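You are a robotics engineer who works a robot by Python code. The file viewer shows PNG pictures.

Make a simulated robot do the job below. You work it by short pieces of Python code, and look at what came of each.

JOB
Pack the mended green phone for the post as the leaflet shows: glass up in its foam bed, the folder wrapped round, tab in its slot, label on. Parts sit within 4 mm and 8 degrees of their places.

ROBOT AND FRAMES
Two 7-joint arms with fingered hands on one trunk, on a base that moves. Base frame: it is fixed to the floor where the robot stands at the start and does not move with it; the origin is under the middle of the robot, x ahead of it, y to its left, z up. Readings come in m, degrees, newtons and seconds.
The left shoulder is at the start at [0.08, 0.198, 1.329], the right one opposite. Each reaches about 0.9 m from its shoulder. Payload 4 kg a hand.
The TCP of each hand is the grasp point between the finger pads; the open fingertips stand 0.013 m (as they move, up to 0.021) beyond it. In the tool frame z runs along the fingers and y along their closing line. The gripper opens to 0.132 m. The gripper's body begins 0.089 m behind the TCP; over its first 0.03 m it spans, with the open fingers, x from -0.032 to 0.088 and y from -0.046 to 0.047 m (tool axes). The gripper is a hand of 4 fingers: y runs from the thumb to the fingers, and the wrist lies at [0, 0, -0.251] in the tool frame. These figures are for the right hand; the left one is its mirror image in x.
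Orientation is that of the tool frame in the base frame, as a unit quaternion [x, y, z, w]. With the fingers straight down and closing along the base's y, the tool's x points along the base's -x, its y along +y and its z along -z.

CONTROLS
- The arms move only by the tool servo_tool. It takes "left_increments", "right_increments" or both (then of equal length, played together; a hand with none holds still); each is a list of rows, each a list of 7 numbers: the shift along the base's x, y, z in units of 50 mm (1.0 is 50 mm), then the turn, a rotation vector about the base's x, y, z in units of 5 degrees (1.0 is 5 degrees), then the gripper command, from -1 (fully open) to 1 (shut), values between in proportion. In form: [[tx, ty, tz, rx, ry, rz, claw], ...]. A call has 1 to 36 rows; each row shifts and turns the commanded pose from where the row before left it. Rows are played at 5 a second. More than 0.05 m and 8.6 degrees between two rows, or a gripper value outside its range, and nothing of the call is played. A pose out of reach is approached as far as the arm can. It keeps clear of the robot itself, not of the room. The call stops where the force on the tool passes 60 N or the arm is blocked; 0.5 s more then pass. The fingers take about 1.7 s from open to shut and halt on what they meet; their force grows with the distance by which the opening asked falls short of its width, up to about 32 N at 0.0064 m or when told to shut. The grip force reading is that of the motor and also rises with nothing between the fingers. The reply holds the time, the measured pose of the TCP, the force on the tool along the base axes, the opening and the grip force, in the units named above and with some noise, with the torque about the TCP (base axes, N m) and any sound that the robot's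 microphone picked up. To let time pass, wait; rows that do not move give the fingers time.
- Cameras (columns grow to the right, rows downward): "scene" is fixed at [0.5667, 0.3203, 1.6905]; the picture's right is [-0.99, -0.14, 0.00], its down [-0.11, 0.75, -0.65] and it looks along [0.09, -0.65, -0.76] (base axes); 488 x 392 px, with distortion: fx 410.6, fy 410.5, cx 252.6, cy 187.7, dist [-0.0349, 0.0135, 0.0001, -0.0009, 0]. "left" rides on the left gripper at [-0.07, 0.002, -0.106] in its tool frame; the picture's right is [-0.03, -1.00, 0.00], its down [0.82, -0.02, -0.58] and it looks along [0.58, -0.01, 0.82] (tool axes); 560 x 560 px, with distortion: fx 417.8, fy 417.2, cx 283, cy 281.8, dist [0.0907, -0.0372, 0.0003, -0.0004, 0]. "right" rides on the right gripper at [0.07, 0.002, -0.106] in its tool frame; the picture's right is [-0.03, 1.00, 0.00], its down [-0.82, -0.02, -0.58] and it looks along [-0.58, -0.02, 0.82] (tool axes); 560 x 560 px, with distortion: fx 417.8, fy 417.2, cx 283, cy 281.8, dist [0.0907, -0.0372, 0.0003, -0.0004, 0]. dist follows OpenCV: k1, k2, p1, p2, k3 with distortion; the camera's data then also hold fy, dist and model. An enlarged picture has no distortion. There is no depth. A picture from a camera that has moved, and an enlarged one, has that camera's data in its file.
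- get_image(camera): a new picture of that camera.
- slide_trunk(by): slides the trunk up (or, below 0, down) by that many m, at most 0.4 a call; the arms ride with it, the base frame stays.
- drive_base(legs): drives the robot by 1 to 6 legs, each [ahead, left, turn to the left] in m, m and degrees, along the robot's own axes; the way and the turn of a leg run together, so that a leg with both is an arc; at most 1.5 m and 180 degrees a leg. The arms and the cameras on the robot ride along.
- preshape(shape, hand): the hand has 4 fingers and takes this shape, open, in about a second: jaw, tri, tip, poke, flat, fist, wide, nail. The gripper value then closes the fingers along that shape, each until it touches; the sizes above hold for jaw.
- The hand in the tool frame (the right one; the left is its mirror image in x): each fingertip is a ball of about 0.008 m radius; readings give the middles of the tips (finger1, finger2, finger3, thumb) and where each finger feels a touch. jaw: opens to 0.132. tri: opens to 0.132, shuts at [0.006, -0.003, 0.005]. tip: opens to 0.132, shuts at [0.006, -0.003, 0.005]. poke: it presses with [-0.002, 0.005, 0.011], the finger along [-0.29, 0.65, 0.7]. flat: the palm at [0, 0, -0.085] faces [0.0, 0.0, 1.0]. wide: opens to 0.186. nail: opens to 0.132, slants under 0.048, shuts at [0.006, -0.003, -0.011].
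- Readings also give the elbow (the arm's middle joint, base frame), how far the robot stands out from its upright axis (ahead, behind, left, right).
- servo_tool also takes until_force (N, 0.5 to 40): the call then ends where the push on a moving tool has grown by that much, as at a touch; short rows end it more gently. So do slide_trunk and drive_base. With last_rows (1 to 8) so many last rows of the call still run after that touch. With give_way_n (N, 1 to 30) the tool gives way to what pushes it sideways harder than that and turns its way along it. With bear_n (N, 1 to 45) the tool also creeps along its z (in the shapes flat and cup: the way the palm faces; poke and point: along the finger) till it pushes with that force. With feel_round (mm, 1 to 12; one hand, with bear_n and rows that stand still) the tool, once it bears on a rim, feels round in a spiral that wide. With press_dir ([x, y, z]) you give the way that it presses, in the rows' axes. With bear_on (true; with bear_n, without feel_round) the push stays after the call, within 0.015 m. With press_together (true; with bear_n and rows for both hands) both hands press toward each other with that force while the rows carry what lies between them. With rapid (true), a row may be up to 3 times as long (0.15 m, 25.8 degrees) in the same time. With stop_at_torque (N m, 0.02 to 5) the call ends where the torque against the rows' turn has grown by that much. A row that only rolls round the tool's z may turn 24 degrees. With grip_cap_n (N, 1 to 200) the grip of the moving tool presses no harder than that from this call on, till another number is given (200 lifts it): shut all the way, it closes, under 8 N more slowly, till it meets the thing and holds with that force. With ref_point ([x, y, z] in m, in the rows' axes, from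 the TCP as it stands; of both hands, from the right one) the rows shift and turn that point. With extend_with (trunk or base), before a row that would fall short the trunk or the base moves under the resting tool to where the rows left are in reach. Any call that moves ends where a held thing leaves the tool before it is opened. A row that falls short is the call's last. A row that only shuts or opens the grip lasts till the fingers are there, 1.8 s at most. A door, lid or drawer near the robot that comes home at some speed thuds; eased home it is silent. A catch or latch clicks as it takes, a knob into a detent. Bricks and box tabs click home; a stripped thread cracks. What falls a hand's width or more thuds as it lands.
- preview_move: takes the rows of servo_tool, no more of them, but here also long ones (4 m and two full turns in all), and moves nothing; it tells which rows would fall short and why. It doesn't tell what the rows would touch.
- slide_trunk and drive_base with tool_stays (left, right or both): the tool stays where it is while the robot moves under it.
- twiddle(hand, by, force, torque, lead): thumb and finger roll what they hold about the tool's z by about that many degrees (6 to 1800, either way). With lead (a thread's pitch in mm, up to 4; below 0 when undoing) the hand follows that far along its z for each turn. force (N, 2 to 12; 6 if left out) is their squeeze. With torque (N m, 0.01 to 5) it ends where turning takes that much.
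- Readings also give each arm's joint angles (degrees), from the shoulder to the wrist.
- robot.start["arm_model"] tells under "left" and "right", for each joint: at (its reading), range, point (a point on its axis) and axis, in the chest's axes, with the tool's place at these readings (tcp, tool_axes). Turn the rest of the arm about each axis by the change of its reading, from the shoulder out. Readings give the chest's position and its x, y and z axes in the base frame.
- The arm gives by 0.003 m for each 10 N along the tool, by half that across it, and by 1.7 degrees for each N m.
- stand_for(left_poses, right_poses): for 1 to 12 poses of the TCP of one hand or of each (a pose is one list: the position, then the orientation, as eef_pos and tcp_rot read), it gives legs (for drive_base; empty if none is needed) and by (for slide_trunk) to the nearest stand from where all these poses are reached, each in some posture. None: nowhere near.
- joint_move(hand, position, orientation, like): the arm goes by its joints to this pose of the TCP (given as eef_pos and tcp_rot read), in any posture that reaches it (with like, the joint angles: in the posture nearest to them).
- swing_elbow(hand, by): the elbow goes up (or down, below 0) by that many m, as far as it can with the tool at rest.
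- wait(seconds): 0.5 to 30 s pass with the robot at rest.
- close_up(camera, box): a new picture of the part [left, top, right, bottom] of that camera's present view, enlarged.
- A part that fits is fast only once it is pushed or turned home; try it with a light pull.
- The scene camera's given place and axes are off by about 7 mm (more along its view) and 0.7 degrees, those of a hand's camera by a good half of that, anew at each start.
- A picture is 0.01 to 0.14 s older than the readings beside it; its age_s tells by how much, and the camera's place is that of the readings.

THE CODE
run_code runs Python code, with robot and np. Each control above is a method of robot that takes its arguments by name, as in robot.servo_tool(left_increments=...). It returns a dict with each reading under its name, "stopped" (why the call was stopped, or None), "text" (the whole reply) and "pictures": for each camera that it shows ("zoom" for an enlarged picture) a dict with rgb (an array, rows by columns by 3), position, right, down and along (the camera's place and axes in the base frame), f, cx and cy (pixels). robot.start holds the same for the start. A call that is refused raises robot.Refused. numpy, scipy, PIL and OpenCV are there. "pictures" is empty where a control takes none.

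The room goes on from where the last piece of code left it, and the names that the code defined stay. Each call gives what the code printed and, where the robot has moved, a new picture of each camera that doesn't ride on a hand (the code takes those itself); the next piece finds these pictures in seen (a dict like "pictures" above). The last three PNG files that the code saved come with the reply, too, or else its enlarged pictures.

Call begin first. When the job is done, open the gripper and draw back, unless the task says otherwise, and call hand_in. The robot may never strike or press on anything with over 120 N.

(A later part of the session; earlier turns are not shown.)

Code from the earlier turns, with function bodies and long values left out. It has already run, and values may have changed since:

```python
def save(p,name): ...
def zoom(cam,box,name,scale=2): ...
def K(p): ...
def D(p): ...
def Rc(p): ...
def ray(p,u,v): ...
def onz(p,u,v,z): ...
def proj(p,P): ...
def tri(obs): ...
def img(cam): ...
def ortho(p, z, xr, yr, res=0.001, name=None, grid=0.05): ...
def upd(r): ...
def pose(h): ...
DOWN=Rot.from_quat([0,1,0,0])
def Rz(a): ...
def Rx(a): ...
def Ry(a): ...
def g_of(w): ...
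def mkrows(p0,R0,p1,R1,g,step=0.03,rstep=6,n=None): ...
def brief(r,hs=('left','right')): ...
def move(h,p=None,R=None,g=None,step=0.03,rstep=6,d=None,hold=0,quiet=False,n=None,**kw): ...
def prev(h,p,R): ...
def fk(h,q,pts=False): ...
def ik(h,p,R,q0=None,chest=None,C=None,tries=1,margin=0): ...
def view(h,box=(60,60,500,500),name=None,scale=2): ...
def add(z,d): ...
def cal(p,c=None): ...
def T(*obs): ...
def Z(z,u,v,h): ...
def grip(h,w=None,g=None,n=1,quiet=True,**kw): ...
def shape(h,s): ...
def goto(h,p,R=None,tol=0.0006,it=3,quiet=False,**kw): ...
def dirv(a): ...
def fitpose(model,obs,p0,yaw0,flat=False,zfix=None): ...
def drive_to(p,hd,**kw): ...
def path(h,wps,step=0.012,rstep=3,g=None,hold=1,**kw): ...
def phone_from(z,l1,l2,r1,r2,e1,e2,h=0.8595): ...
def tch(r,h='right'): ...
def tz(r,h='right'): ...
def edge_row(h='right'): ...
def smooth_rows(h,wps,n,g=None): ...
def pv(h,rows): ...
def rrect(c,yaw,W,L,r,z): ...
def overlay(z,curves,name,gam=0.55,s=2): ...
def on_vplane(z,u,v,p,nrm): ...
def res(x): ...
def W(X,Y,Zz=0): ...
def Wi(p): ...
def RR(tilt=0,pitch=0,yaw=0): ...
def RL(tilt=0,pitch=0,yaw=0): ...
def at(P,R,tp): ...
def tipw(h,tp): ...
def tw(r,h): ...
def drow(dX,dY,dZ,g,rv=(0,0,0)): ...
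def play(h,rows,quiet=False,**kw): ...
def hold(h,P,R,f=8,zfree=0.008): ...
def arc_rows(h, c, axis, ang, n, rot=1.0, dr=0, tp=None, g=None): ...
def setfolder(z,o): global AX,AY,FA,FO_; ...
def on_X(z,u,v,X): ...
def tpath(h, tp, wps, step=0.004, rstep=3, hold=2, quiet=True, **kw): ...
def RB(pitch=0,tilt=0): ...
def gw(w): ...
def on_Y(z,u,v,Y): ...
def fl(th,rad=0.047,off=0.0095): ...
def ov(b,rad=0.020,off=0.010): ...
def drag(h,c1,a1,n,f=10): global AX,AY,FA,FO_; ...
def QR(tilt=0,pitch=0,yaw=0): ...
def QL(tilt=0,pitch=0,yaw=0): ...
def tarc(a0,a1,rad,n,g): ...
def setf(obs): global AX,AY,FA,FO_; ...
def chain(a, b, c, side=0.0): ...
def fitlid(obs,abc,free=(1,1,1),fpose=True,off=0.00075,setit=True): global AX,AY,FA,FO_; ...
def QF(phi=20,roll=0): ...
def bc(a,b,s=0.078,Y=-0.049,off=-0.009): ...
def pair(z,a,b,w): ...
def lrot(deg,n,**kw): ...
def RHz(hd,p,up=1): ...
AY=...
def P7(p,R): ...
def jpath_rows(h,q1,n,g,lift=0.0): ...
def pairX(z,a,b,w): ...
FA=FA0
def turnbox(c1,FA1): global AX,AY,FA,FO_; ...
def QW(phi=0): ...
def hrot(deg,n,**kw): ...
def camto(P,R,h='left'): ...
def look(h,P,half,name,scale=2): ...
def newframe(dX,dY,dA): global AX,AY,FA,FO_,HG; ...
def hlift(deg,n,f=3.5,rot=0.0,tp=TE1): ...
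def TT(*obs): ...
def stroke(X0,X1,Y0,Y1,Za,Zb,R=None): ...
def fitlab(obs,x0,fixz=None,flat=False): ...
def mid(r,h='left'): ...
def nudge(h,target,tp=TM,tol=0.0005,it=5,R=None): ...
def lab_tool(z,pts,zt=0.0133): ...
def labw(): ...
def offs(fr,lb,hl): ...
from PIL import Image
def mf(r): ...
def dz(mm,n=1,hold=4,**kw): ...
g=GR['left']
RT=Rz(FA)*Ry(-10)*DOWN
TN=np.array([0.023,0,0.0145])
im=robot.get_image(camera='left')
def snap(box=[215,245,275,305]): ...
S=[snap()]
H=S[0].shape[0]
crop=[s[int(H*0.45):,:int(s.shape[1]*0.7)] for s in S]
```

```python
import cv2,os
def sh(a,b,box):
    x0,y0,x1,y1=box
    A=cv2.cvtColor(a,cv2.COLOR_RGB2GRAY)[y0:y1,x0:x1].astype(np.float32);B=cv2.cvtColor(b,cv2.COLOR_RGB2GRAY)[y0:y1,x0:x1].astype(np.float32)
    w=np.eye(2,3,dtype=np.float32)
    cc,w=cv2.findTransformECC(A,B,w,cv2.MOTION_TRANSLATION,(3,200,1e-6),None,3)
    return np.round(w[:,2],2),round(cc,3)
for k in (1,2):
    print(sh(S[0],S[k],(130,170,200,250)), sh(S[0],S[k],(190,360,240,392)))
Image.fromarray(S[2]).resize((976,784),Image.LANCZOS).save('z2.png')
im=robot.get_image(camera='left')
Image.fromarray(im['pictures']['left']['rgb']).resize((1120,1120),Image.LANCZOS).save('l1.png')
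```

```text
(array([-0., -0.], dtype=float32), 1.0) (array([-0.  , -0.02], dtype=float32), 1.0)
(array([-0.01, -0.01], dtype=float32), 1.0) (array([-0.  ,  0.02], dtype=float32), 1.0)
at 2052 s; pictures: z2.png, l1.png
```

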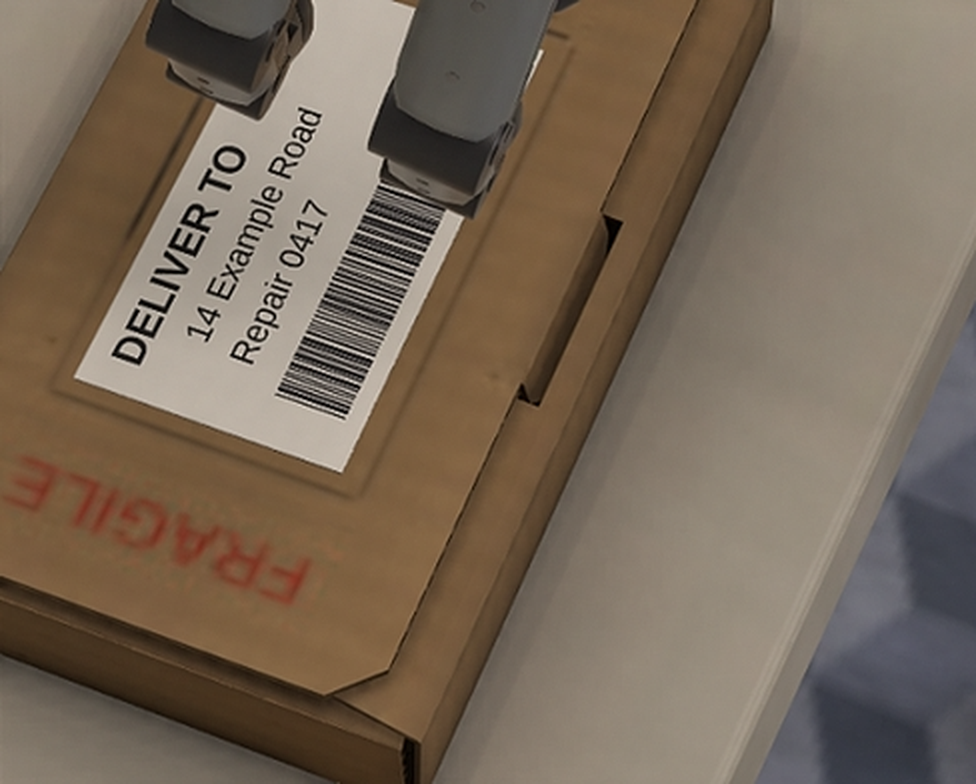

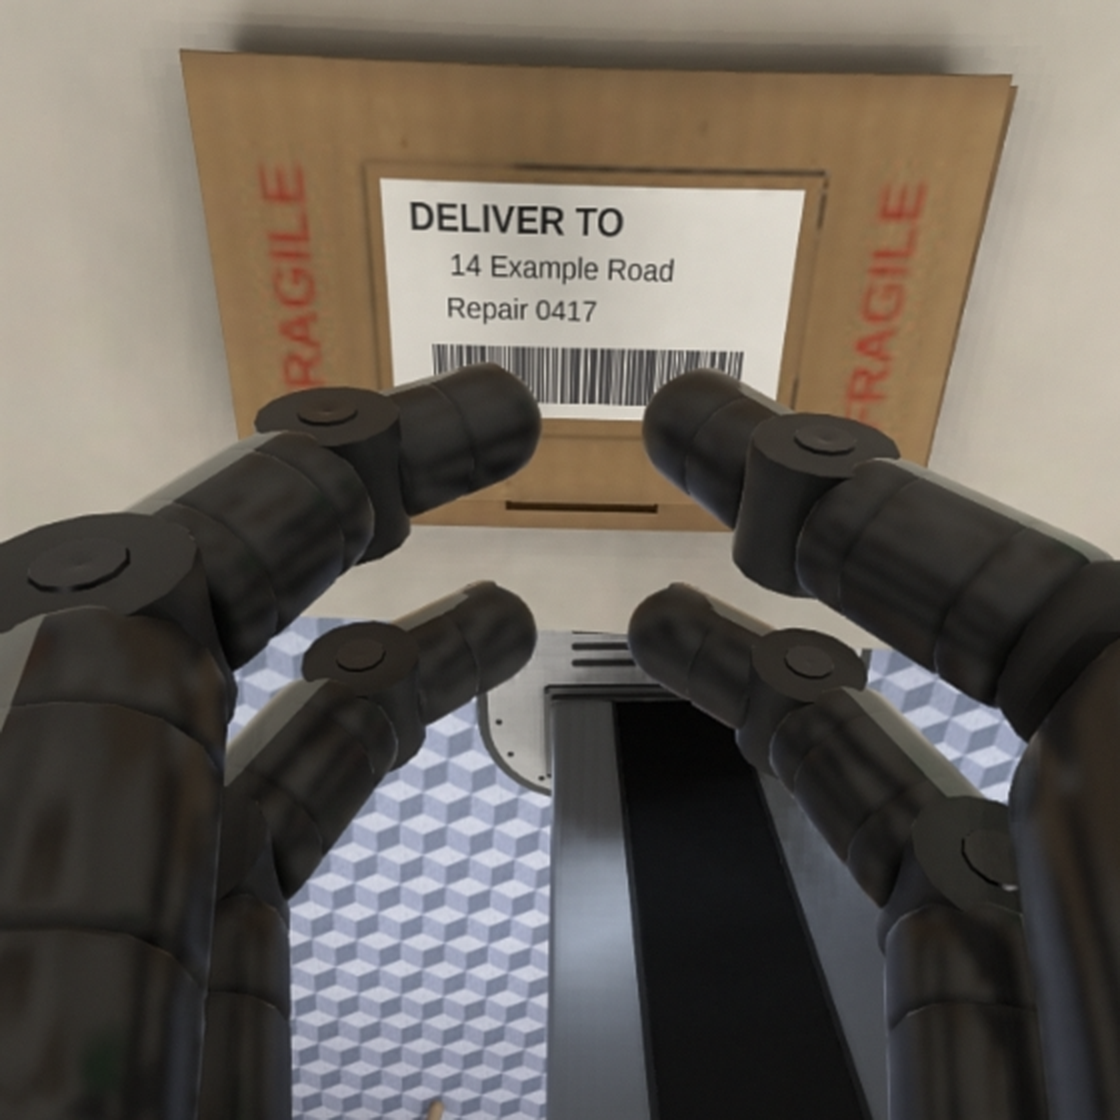

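```python
p=at(W(-0.002,-0.001,0.055),RT,TN)
r=move('left',p,RT,step=0.012,rstep=2,hold=1,quiet=True)
p=at(W(-0.002,-0.001,0.035),RT,TN)
r=goto('left',p,RT)
S0=snap()
Image.fromarray(S0).resize((976,784),Image.LANCZOS).save('z2.png')
im=robot.get_image(camera='left')
Image.fromarray(im['pictures']['left']['rgb']).resize((1120,1120),Image.LANCZOS).save('l1.png')
```

```text
t=2055.8 stop=None
 left p=[ 0.6988 -0.1544  0.904 ] q=[ 0.118  0.989 -0.008  0.089] F=[-0.3, 0.4, -0.4] M=[0.04, 0.0, 0.0] w=0.0136 gf=0.0
  # left joints allow a turn about the tool's z of: [60.0, -310.0]
at 2056 s; pictures: scene, z2.png, l1.png
```

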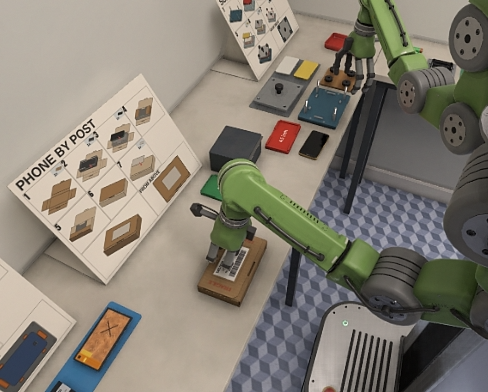

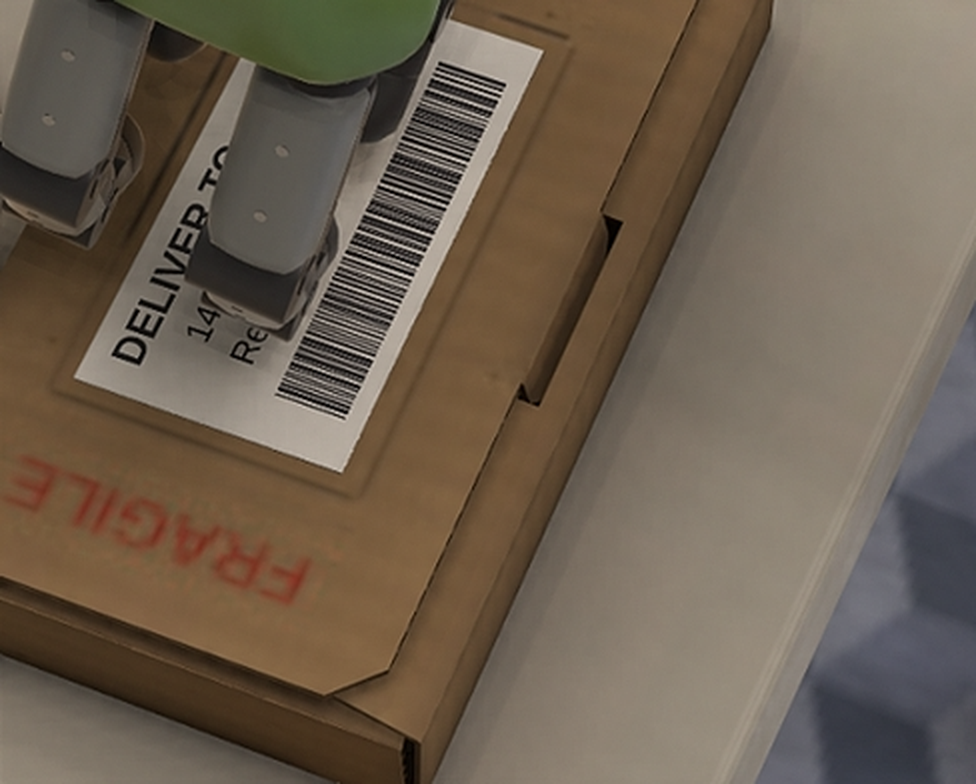

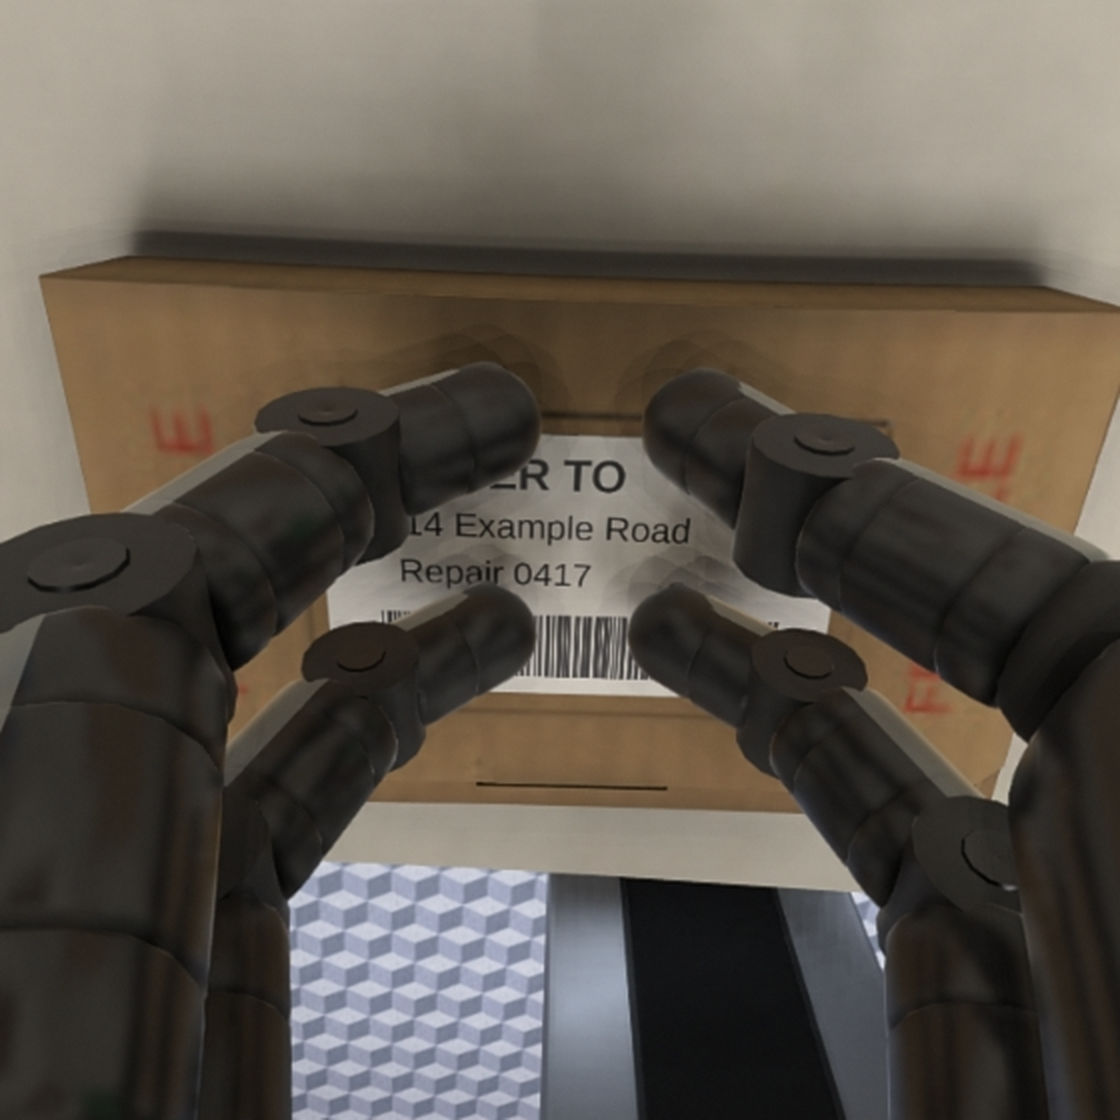

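```python
LB=(130,195,185,240)   # label corner
FB=(20,250,160,310)    # FRAGILE print
BB=(185,355,240,392)   # box corner
def track(S0):
    s=snap()
    a=sh(S0,s,LB)[0];b=sh(S0,s,FB)[0];c=sh(S0,s,BB)[0]
    print('   label',a,'lid',b,'box',c,'rel',np.round(a-b,2))
    return a,b,c
r=dz(-2,n=3)
for i in range(12):
    r=dz(-0.6,n=2)
    if mf(r)[2]>1.6: break
track(S0)
S1=snap()
def dv(v,n=2,hold=4):
    v=np.array(v,float)/n/50
    rows=[[v[0],v[1],v[2],0,0,0,g]]*n+[[0,0,0,0,0,0,g]]*hold
    r=robot.servo_tool(left_increments=rows); upd(r)
    print(r['left_eef_pos'],mf(r),r['stopped'],[l for l in r['text'].split('\n') if 'touch' in l or 'hear' in l])
    return r
ay=np.array([AY[0],AY[1],0.])
NS=0
for i in range(5):
    r=dv(ay*1.0); NS+=1
    a,b,c=track(S1)
    if np.linalg.norm(a-b)>1.2 or np.linalg.norm(c)>1.2: break
print(NS)
```

```text
[0.699, -0.1554, 0.903] [ 0.13 -0.11  0.1 ] None []
[0.699, -0.1554, 0.903] [-0.09  0.13  0.33] None []
[0.6999, -0.1546, 0.9018] [-0.07 -0.21  0.05] None []
[0.6989, -0.1552, 0.901] [-0.01  0.08  0.06] None []
[0.6985, -0.1554, 0.9005] [ 0.16 -0.29 -0.01] None []
[0.6997, -0.1559, 0.9007] [-0.08 -0.31 -0.2 ] None []
[0.6993, -0.1561, 0.9002] [0.12 0.15 0.11] None []
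[0.6979, -0.1548, 0.8974] [ 0.01 -0.29  1.56] None ['left_touch: [-, -, [0.0227, -0.0145, 0.014], -]']
[0.6978, -0.1547, 0.8975] [-0.04 -0.71  1.68] None ['left_touch: [-, -, [0.0225, -0.0142, 0.0154], -]']
   label [1.73 2.42] lid [1.84 1.85] box [-0.05  0.17] rel [-0.11  0.57]
[0.7001, -0.153, 0.8987] [-0.23 -0.62  1.15] None ['left_touch: [-, -, [0.0229, -0.0131, 0.014], -]']
   label [-0.59 -0.65] lid [-0.58 -0.45] box [-0.02 -0.  ] rel [-0.01 -0.2 ]
[0.6991, -0.153, 0.8984] [-0.65 -0.22  1.53] None ['left_touch: [-, -, [0.0231, -0.0142, 0.015], -]']
   label [-1.1  -1.43] lid [-1.18 -1.08] box [-0.05 -0.04] rel [ 0.08 -0.35]
[0.6993, -0.1525, 0.898] [-0.23 -0.89  1.53] None ['left_touch: [-, -, [0.0229, -0.0142, 0.0156], -]']
   label [0.28 0.62] lid [0.28 0.57] box [-0.08  0.08] rel [0.   0.05]
[0.7, -0.1501, 0.8988] [-0.35  0.19  1.3 ] None ['left_touch: [-, [0.0232, 0.0124, 0.0138], [0.0232, -0.0131, 0.0136], -]']
   label [-0.25  0.06] lid [-0.21 -0.08] box [-0.1   0.04] rel [-0.04  0.14]
[0.701, -0.1496, 0.8979] [-0.56  0.41  2.29] None ['left_touch: [-, -, [0.0227, -0.0139, 0.0154], -]']
   label [0.28 0.6 ] lid [0.14 0.53] box [-0.16  0.06] rel [0.14 0.07]
5
at 2074 s; pictures: scene, 2110_zoom.png, 2112_zoom.png, 2114_zoom.png
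```

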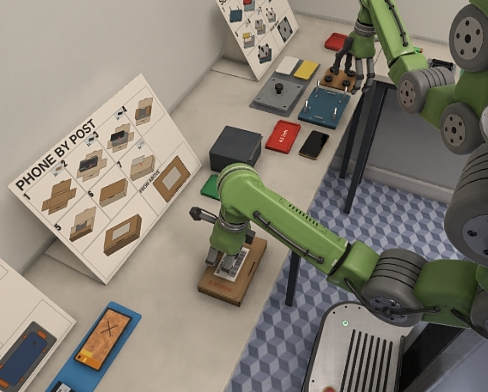

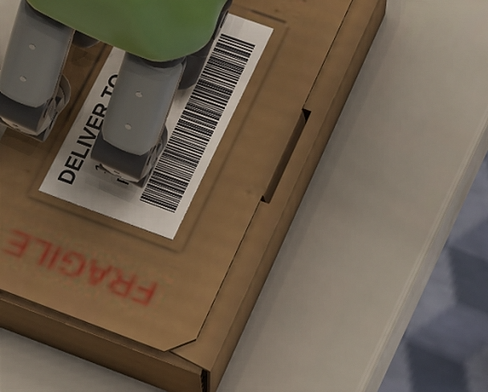

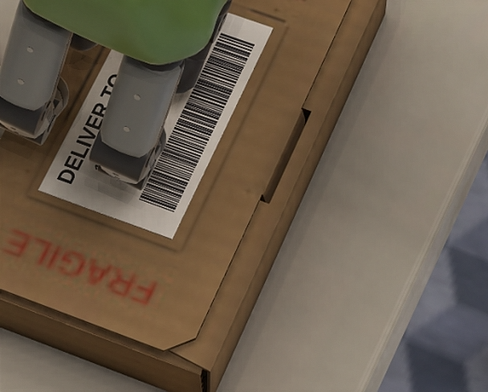

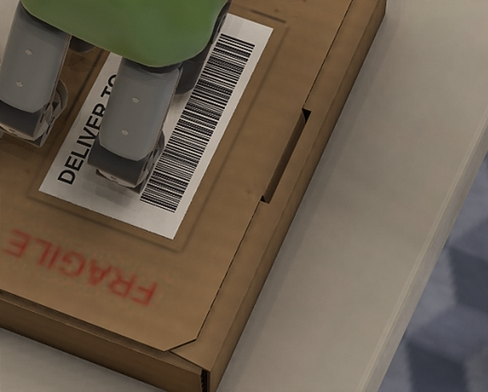

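```python
r=dv(-ay*4.0,n=6)
for i in range(14):
    r=dz(-0.7,n=2)
    if mf(r)[2]>9.5: break
r=robot.wait(seconds=2); upd(r); print(mf(r),[l for l in r['text'].split('\n') if 'touch' in l or 'hear' in l])
track(S1)
for i in range(20):
    r=dz(0.6,n=2,hold=3)
    if abs(mf(r)[2])<0.4 and r['left_eef_pos'][2]>0.9015: break
r=dz(10,n=5)
track(S0)
Image.fromarray(snap()).resize((976,784),Image.LANCZOS).save('z2.png')
```

```text
[0.6983, -0.1534, 0.8979] [0.17 0.35 1.44] None ['left_touch: [-, [0.0228, 0.0141, 0.0148], -, -]']
[0.6984, -0.1535, 0.8978] [-0.13  0.02  1.02] None ['left_touch: [-, -, [0.0231, -0.0128, 0.0151], -]']
[0.6997, -0.1545, 0.8984] [0.64 0.03 2.94] None ['left_touch: [-, -, [0.0227, -0.0129, 0.0146], -]']
[0.6999, -0.154, 0.8985] [-0.53  1.22  4.3 ] None ['left_touch: [-, [0.0231, 0.0132, 0.0139], [0.0224, -0.0147, 0.0135], -]']
[0.6996, -0.1547, 0.8987] [0.7  0.08 5.02] None ['left_touch: [-, [0.0228, 0.0143, 0.0155], [0.0224, -0.0139, 0.0141], -]']
[0.6999, -0.1543, 0.8982] [-0.93  0.14  6.38] None ['left_touch: [-, [0.0238, 0.0143, 0.0142], [0.023, -0.0142, 0.014], -]']
[0.6998, -0.1549, 0.8983] [-1.67 -0.25  7.42] None ['left_touch: [-, [0.0227, 0.0136, 0.0143], [0.0237, -0.0139, 0.0142], -]']
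[0.6998, -0.1549, 0.8982] [-1.25 -0.52 10.11] None ['left_touch: [-, [0.0228, 0.0144, 0.0147], [0.0219, -0.0136, 0.0143], -]']
[-1.29 -0.56  9.47] ['left_touch: [-, [0.023, 0.014, 0.0137], [0.0232, -0.0142, 0.0134], -]']
   label [-0.02  0.67] lid [-0.07  0.57] box [-0.41 -0.01] rel [0.05 0.1 ]
[0.6999, -0.1547, 0.8985] [-1.21 -0.37  7.88] None ['left_touch: [-, [0.0226, 0.013, 0.0139], [0.0228, -0.0141, 0.0143], -]']
[0.7, -0.1546, 0.8984] [-1.06 -0.58  7.67] None ['left_touch: [-, [0.0229, 0.0143, 0.0147], [0.0228, -0.0147, 0.0139], -]']
[0.6999, -0.1545, 0.8986] [ 0.32 -0.74  5.88] None ['left_touch: [-, [0.0234, 0.0137, 0.0138], [0.0231, -0.0137, 0.0139], -]']
[0.6999, -0.1545, 0.8985] [ 0.65 -0.42  6.14] None ['left_touch: [-, [0.0227, 0.0137, 0.0135], [0.0232, -0.014, 0.0144], -]']
[0.6997, -0.1542, 0.8987] [ 0.84 -0.26  4.13] None ['left_touch: [-, [0.0234, 0.014, 0.0152], [0.0229, -0.0142, 0.0141], -]']
[0.6999, -0.1545, 0.8988] [-0.9   0.13  2.79] None ['left_touch: [-, -, [0.0224, -0.0133, 0.0148], -]']
[0.6991, -0.1535, 0.8988] [0.15 0.2  1.98] None ['left_touch: [-, -, [0.0224, -0.0144, 0.0145], -]']
[0.6991, -0.1534, 0.8984] [ 0.36 -0.41  1.99] None ['left_touch: [-, -, [0.023, -0.014, 0.0136], -]']
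[0.6987, -0.1535, 0.899] [0.62 0.2  0.8 ] None ['left_touch: [-, -, [0.0228, -0.0147, 0.0139], -]']
[0.6978, -0.1545, 0.8986] [-0.17  0.17  1.02] None []
[0.6987, -0.1535, 0.8996] [-0.09  0.31  0.15] None []
[0.6985, -0.1528, 0.9001] [-0.03 -0.09  0.02] None []
[0.6983, -0.1542, 0.9016] [-0.02 -0.24 -0.08] None []
[0.6983, -0.1538, 0.9109] [ 0.   -0.27 -0.18] None []
   label [-0.69  0.26] lid [-0.62  0.29] box [-0.57  0.29] rel [-0.07 -0.03]
at 2105 s; pictures: scene, z2.png
```

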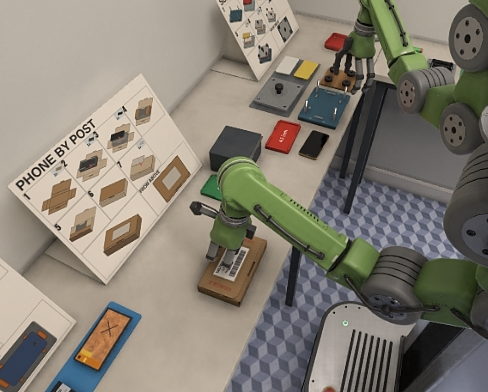

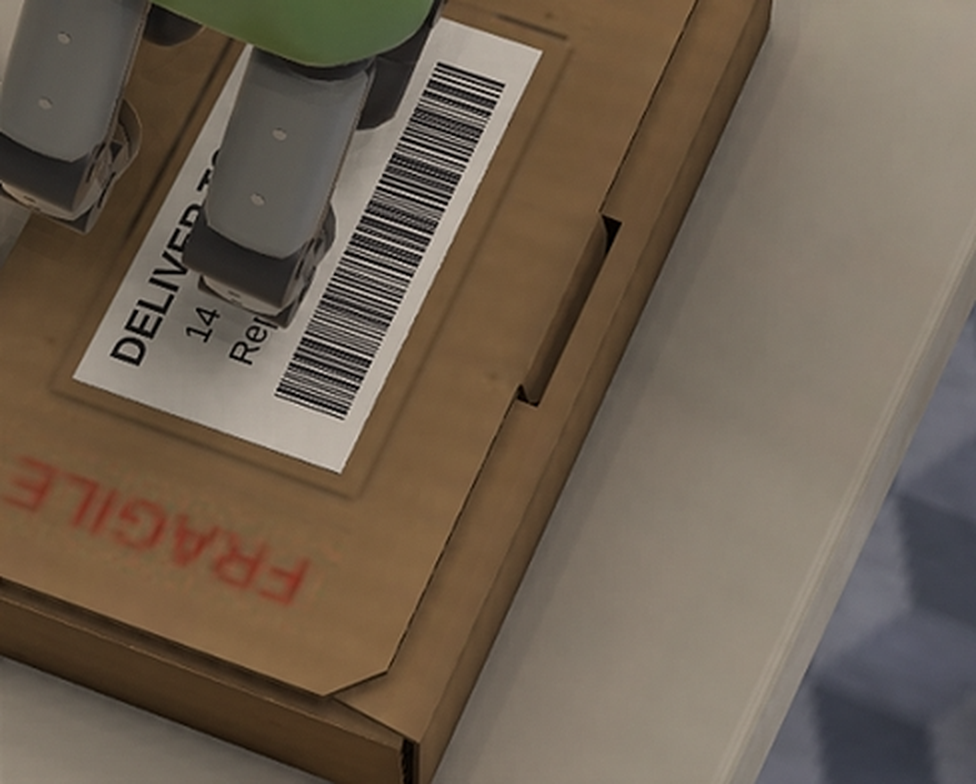

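```python
r=move('left',d=np.array([0,0,0.06]),step=0.015,quiet=True)
r=grip('left',g=-1,n=3)
p=at(W(-0.03,0,0.125),Rz(FA)*Ry(-25)*DOWN,np.array([0,0,0.013]))
r=move('left',p,Rz(FA)*Ry(-25)*DOWN,step=0.015,rstep=3,hold=2)
im=robot.get_image(camera='left')
Image.fromarray(im['pictures']['left']['rgb']).resize((1120,1120),Image.LANCZOS).save('l1.png')
z3=zoom('scene',[185,220,285,320],'z3.png',scale=2)
```

```text
t=2110.3 stop=None
 left p=[ 0.647  -0.138   0.9882] q=[ 0.12   0.969 -0.028  0.213] F=[-0.2, 0.0, 0.5] M=[0.01, -0.01, 0.02] w=0.1315 gf=0.1
  # left_mean force: [-0.09, -0.03, 0.09] | right_mean force: [0.39, 0.08, -0.06] | left joints allow a turn about the tool's z of: [60.0, -310.0]
at 2110 s; pictures: scene, l1.png, z3.png
```

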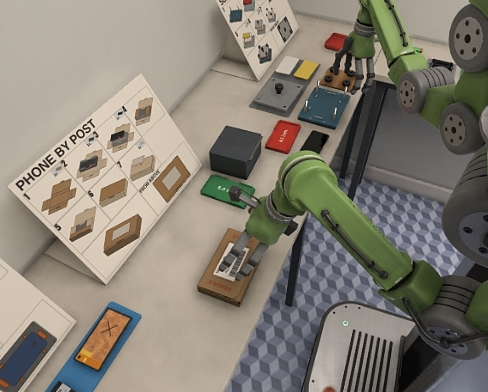

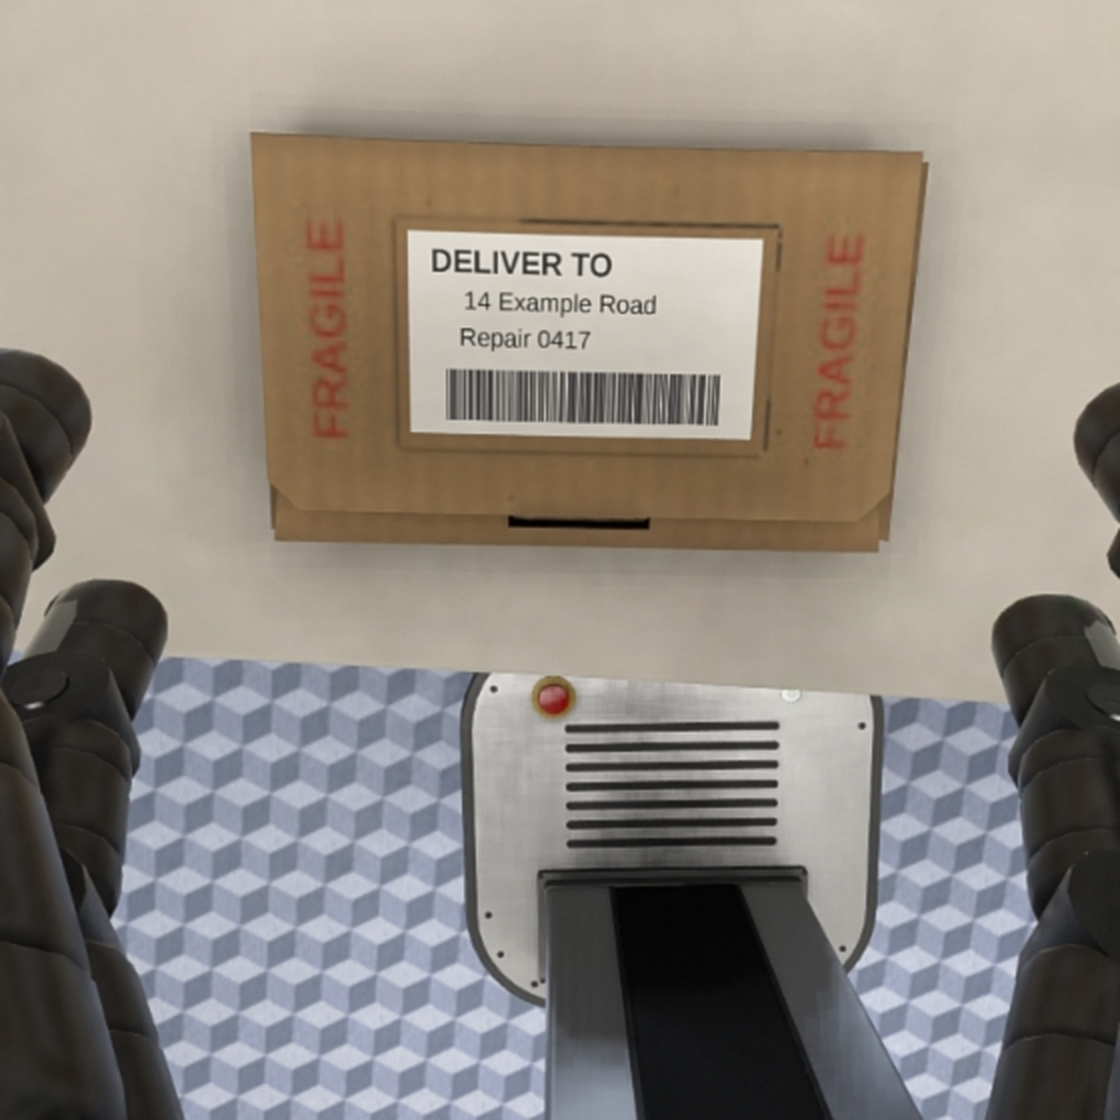

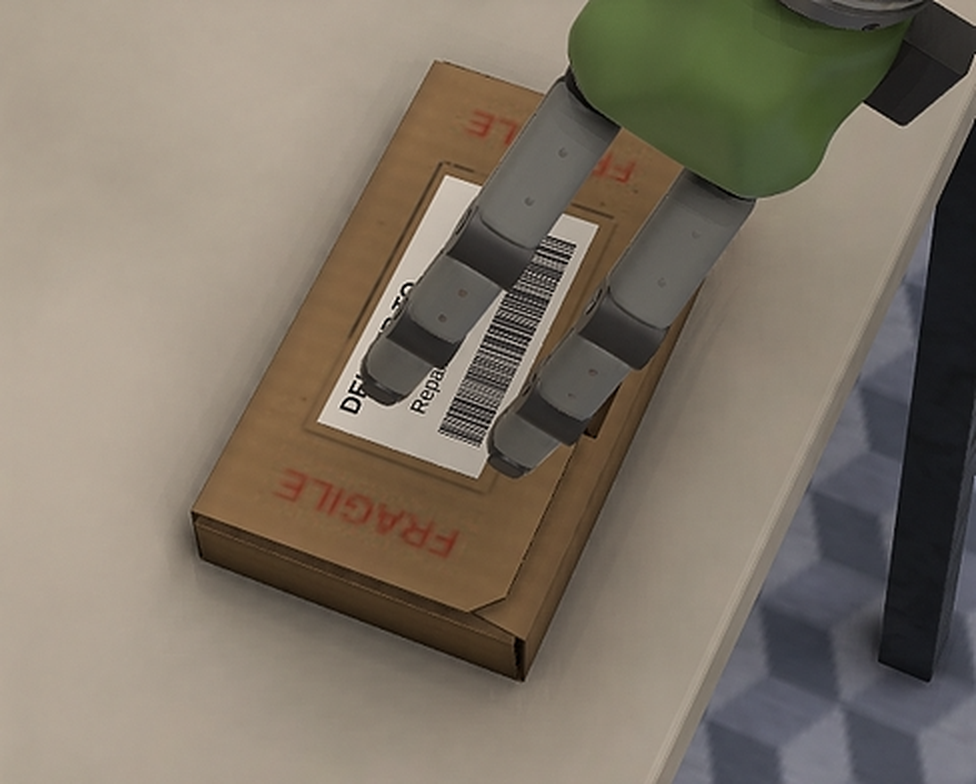

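```python
def norm(boxc,lab):
    Hh=cv2.getPerspectiveTransform(np.float32(boxc),np.float32([[0,0],[1,0],[1,1],[0,1]]))
    q=cv2.perspectiveTransform(np.float32([lab]),Hh)[0]
    return q.mean(0),np.round(q,3).tolist()
print('leaflet',norm([(510,497),(702,279),(805,427),(625,649)],[(581,478),(683,359),(736,434),(638,552)]))
pic=im['pictures']['left']
K=np.array([[417.8,0,283],[0,417.2,281.8],[0,0,1]]);D=np.array([0.0907,-0.0372,0.0003,-0.0004,0])
und=lambda P: cv2.undistortPoints(np.float32(P).reshape(-1,1,2)/2,K,D,P=K).reshape(-1,2)
print('real',norm(und([(251,133),(923,152),(884,551),(272,540)]),und([(407,229),(764,239),(751,439),(411,431)])))
p0,R0=pose('left')
r=move('left',d=np.array([0,0,0.05]),step=0.02,quiet=True)
Rp=Rz(FA)*DOWN
r=move('left',np.array([0.60,0.07,1.04]),Rp,step=0.02,rstep=3,hold=2)
r=grip('right',g=-1,n=3)
sc=robot.get_image(camera='scene')['pictures']['scene']['rgb']
s0=robot.start['pictures']['scene']['rgb']
Image.fromarray(np.hstack([s0,sc])).resize((1464,588),Image.LANCZOS).save('cmp2.png')
z3=zoom('scene',[185,220,285,320],'z3.png',scale=2)
```

```text
leaflet (array([0.5007, 0.4648], dtype=float32), [[0.2290000021457672, 0.21699999272823334], [0.7699999809265137, 0.21299999952316284], [0.7699999809265137, 0.7149999737739563], [0.23499999940395355, 0.7149999737739563]])
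real (array([0.4981, 0.4535], dtype=float32), [[0.22499999403953552, 0.2029999941587448], [0.7710000276565552, 0.20499999821186066], [0.7720000147819519, 0.7049999833106995], [0.22499999403953552, 0.7020000219345093]])
t=2112.9 stop=None
 left p=[ 0.6241 -0.0299  1.0391] q=[ 0.122  0.987 -0.015  0.105] F=[-0.2, 0.2, -0.1] M=[0.03, -0.03, -0.01] w=0.1315 gf=0.1
  # left hand out of reach, approached as far as the arm can: row 6 (row 6: the arm would meet the robot's body; short by 0.005 m and 1.0 degrees) | left joints allow a turn about the tool's z of: [10.0, -340.0]
at 2115 s; pictures: scene, cmp2.png, z3.png
```

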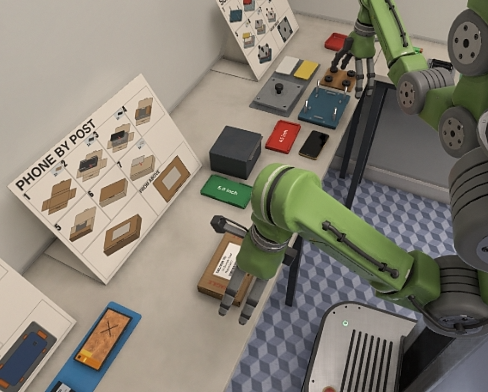

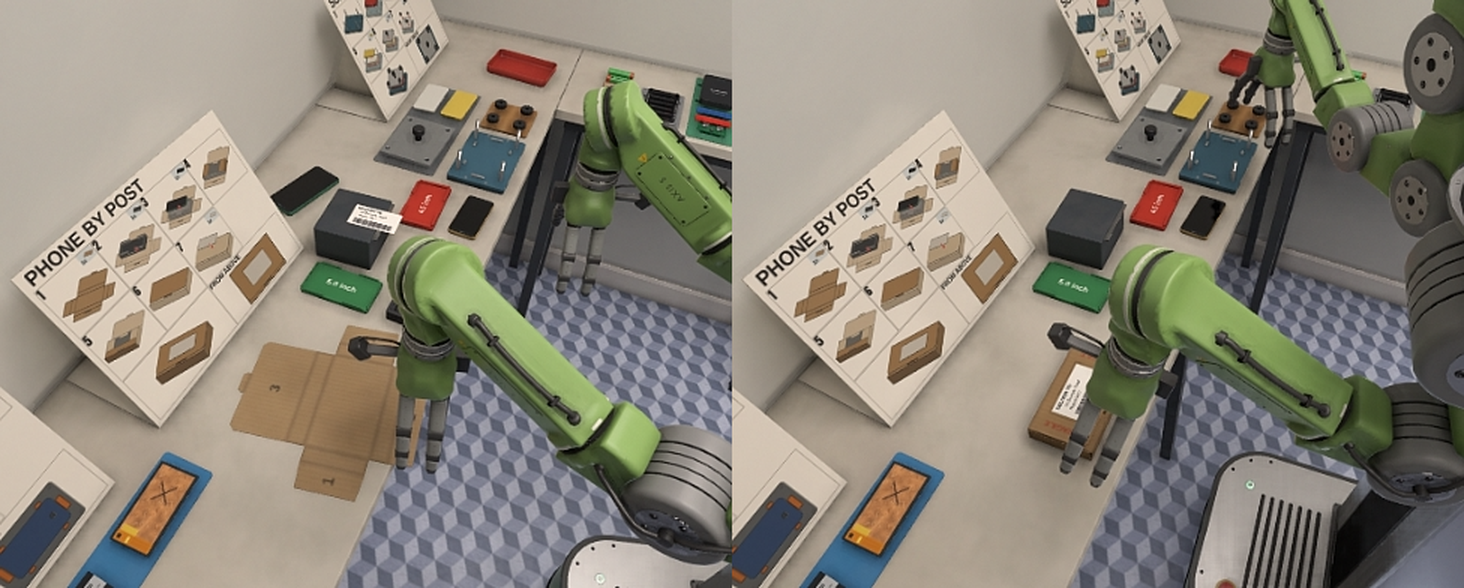

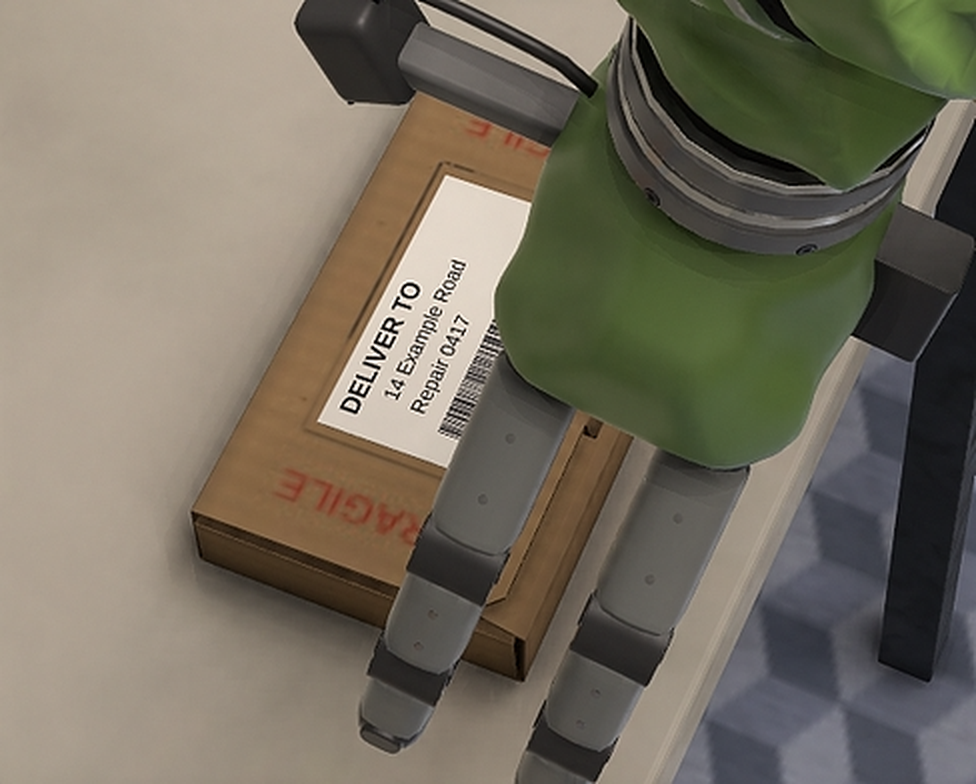

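```python
r=robot.drive_base(legs=[[-0.15,0,0]]); upd(r)
print(r['stopped'],r['left_eef_pos'],r['right_eef_pos'],r['left_grip_width'],r['right_grip_width'],[l for l in r['text'].split('\n') if 'hear' in l or 'robot x' in l])
r=robot.wait(seconds=3); upd(r); print([l for l in r['text'].split('\n') if 'hear' in l or 'touch' in l])
z3=zoom('scene',[185,220,285,320],'z3.png',scale=2)
s=snap(); print(sh(S0,s,LB),sh(S0,s,FB),sh(S0,s,BB))
```

```text
None [0.4796, 0.0003, 1.039] [0.2796, -0.7128, 0.9889] 0.1315 0.1311 ['robot x, y, heading: [0.0645, -0.1346, -12.3]']
[]
(array([-0.65,  0.16], dtype=float32), 0.991) (array([-0.54,  0.28], dtype=float32), 0.917) (array([-0.66,  0.07], dtype=float32), 0.988)
at 2119 s; pictures: scene, z3.png
```

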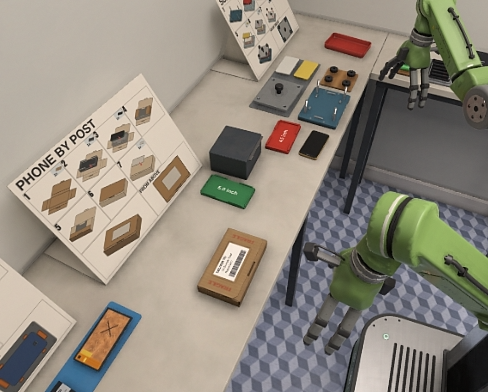

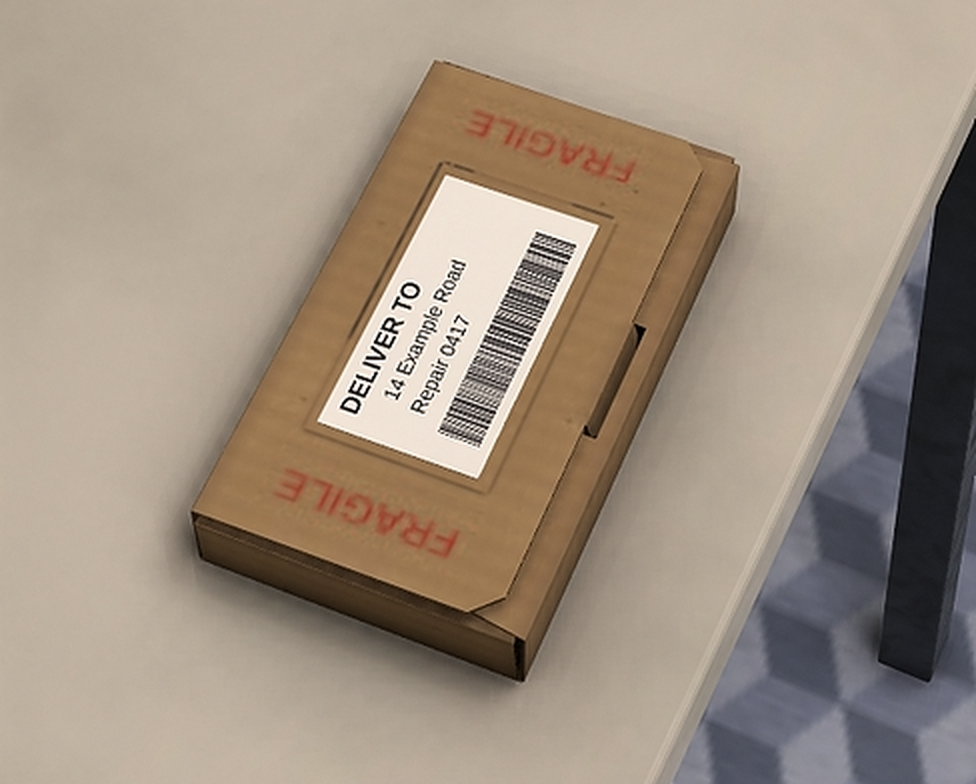

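Request:
hand_in()

```text
Handed in.
```

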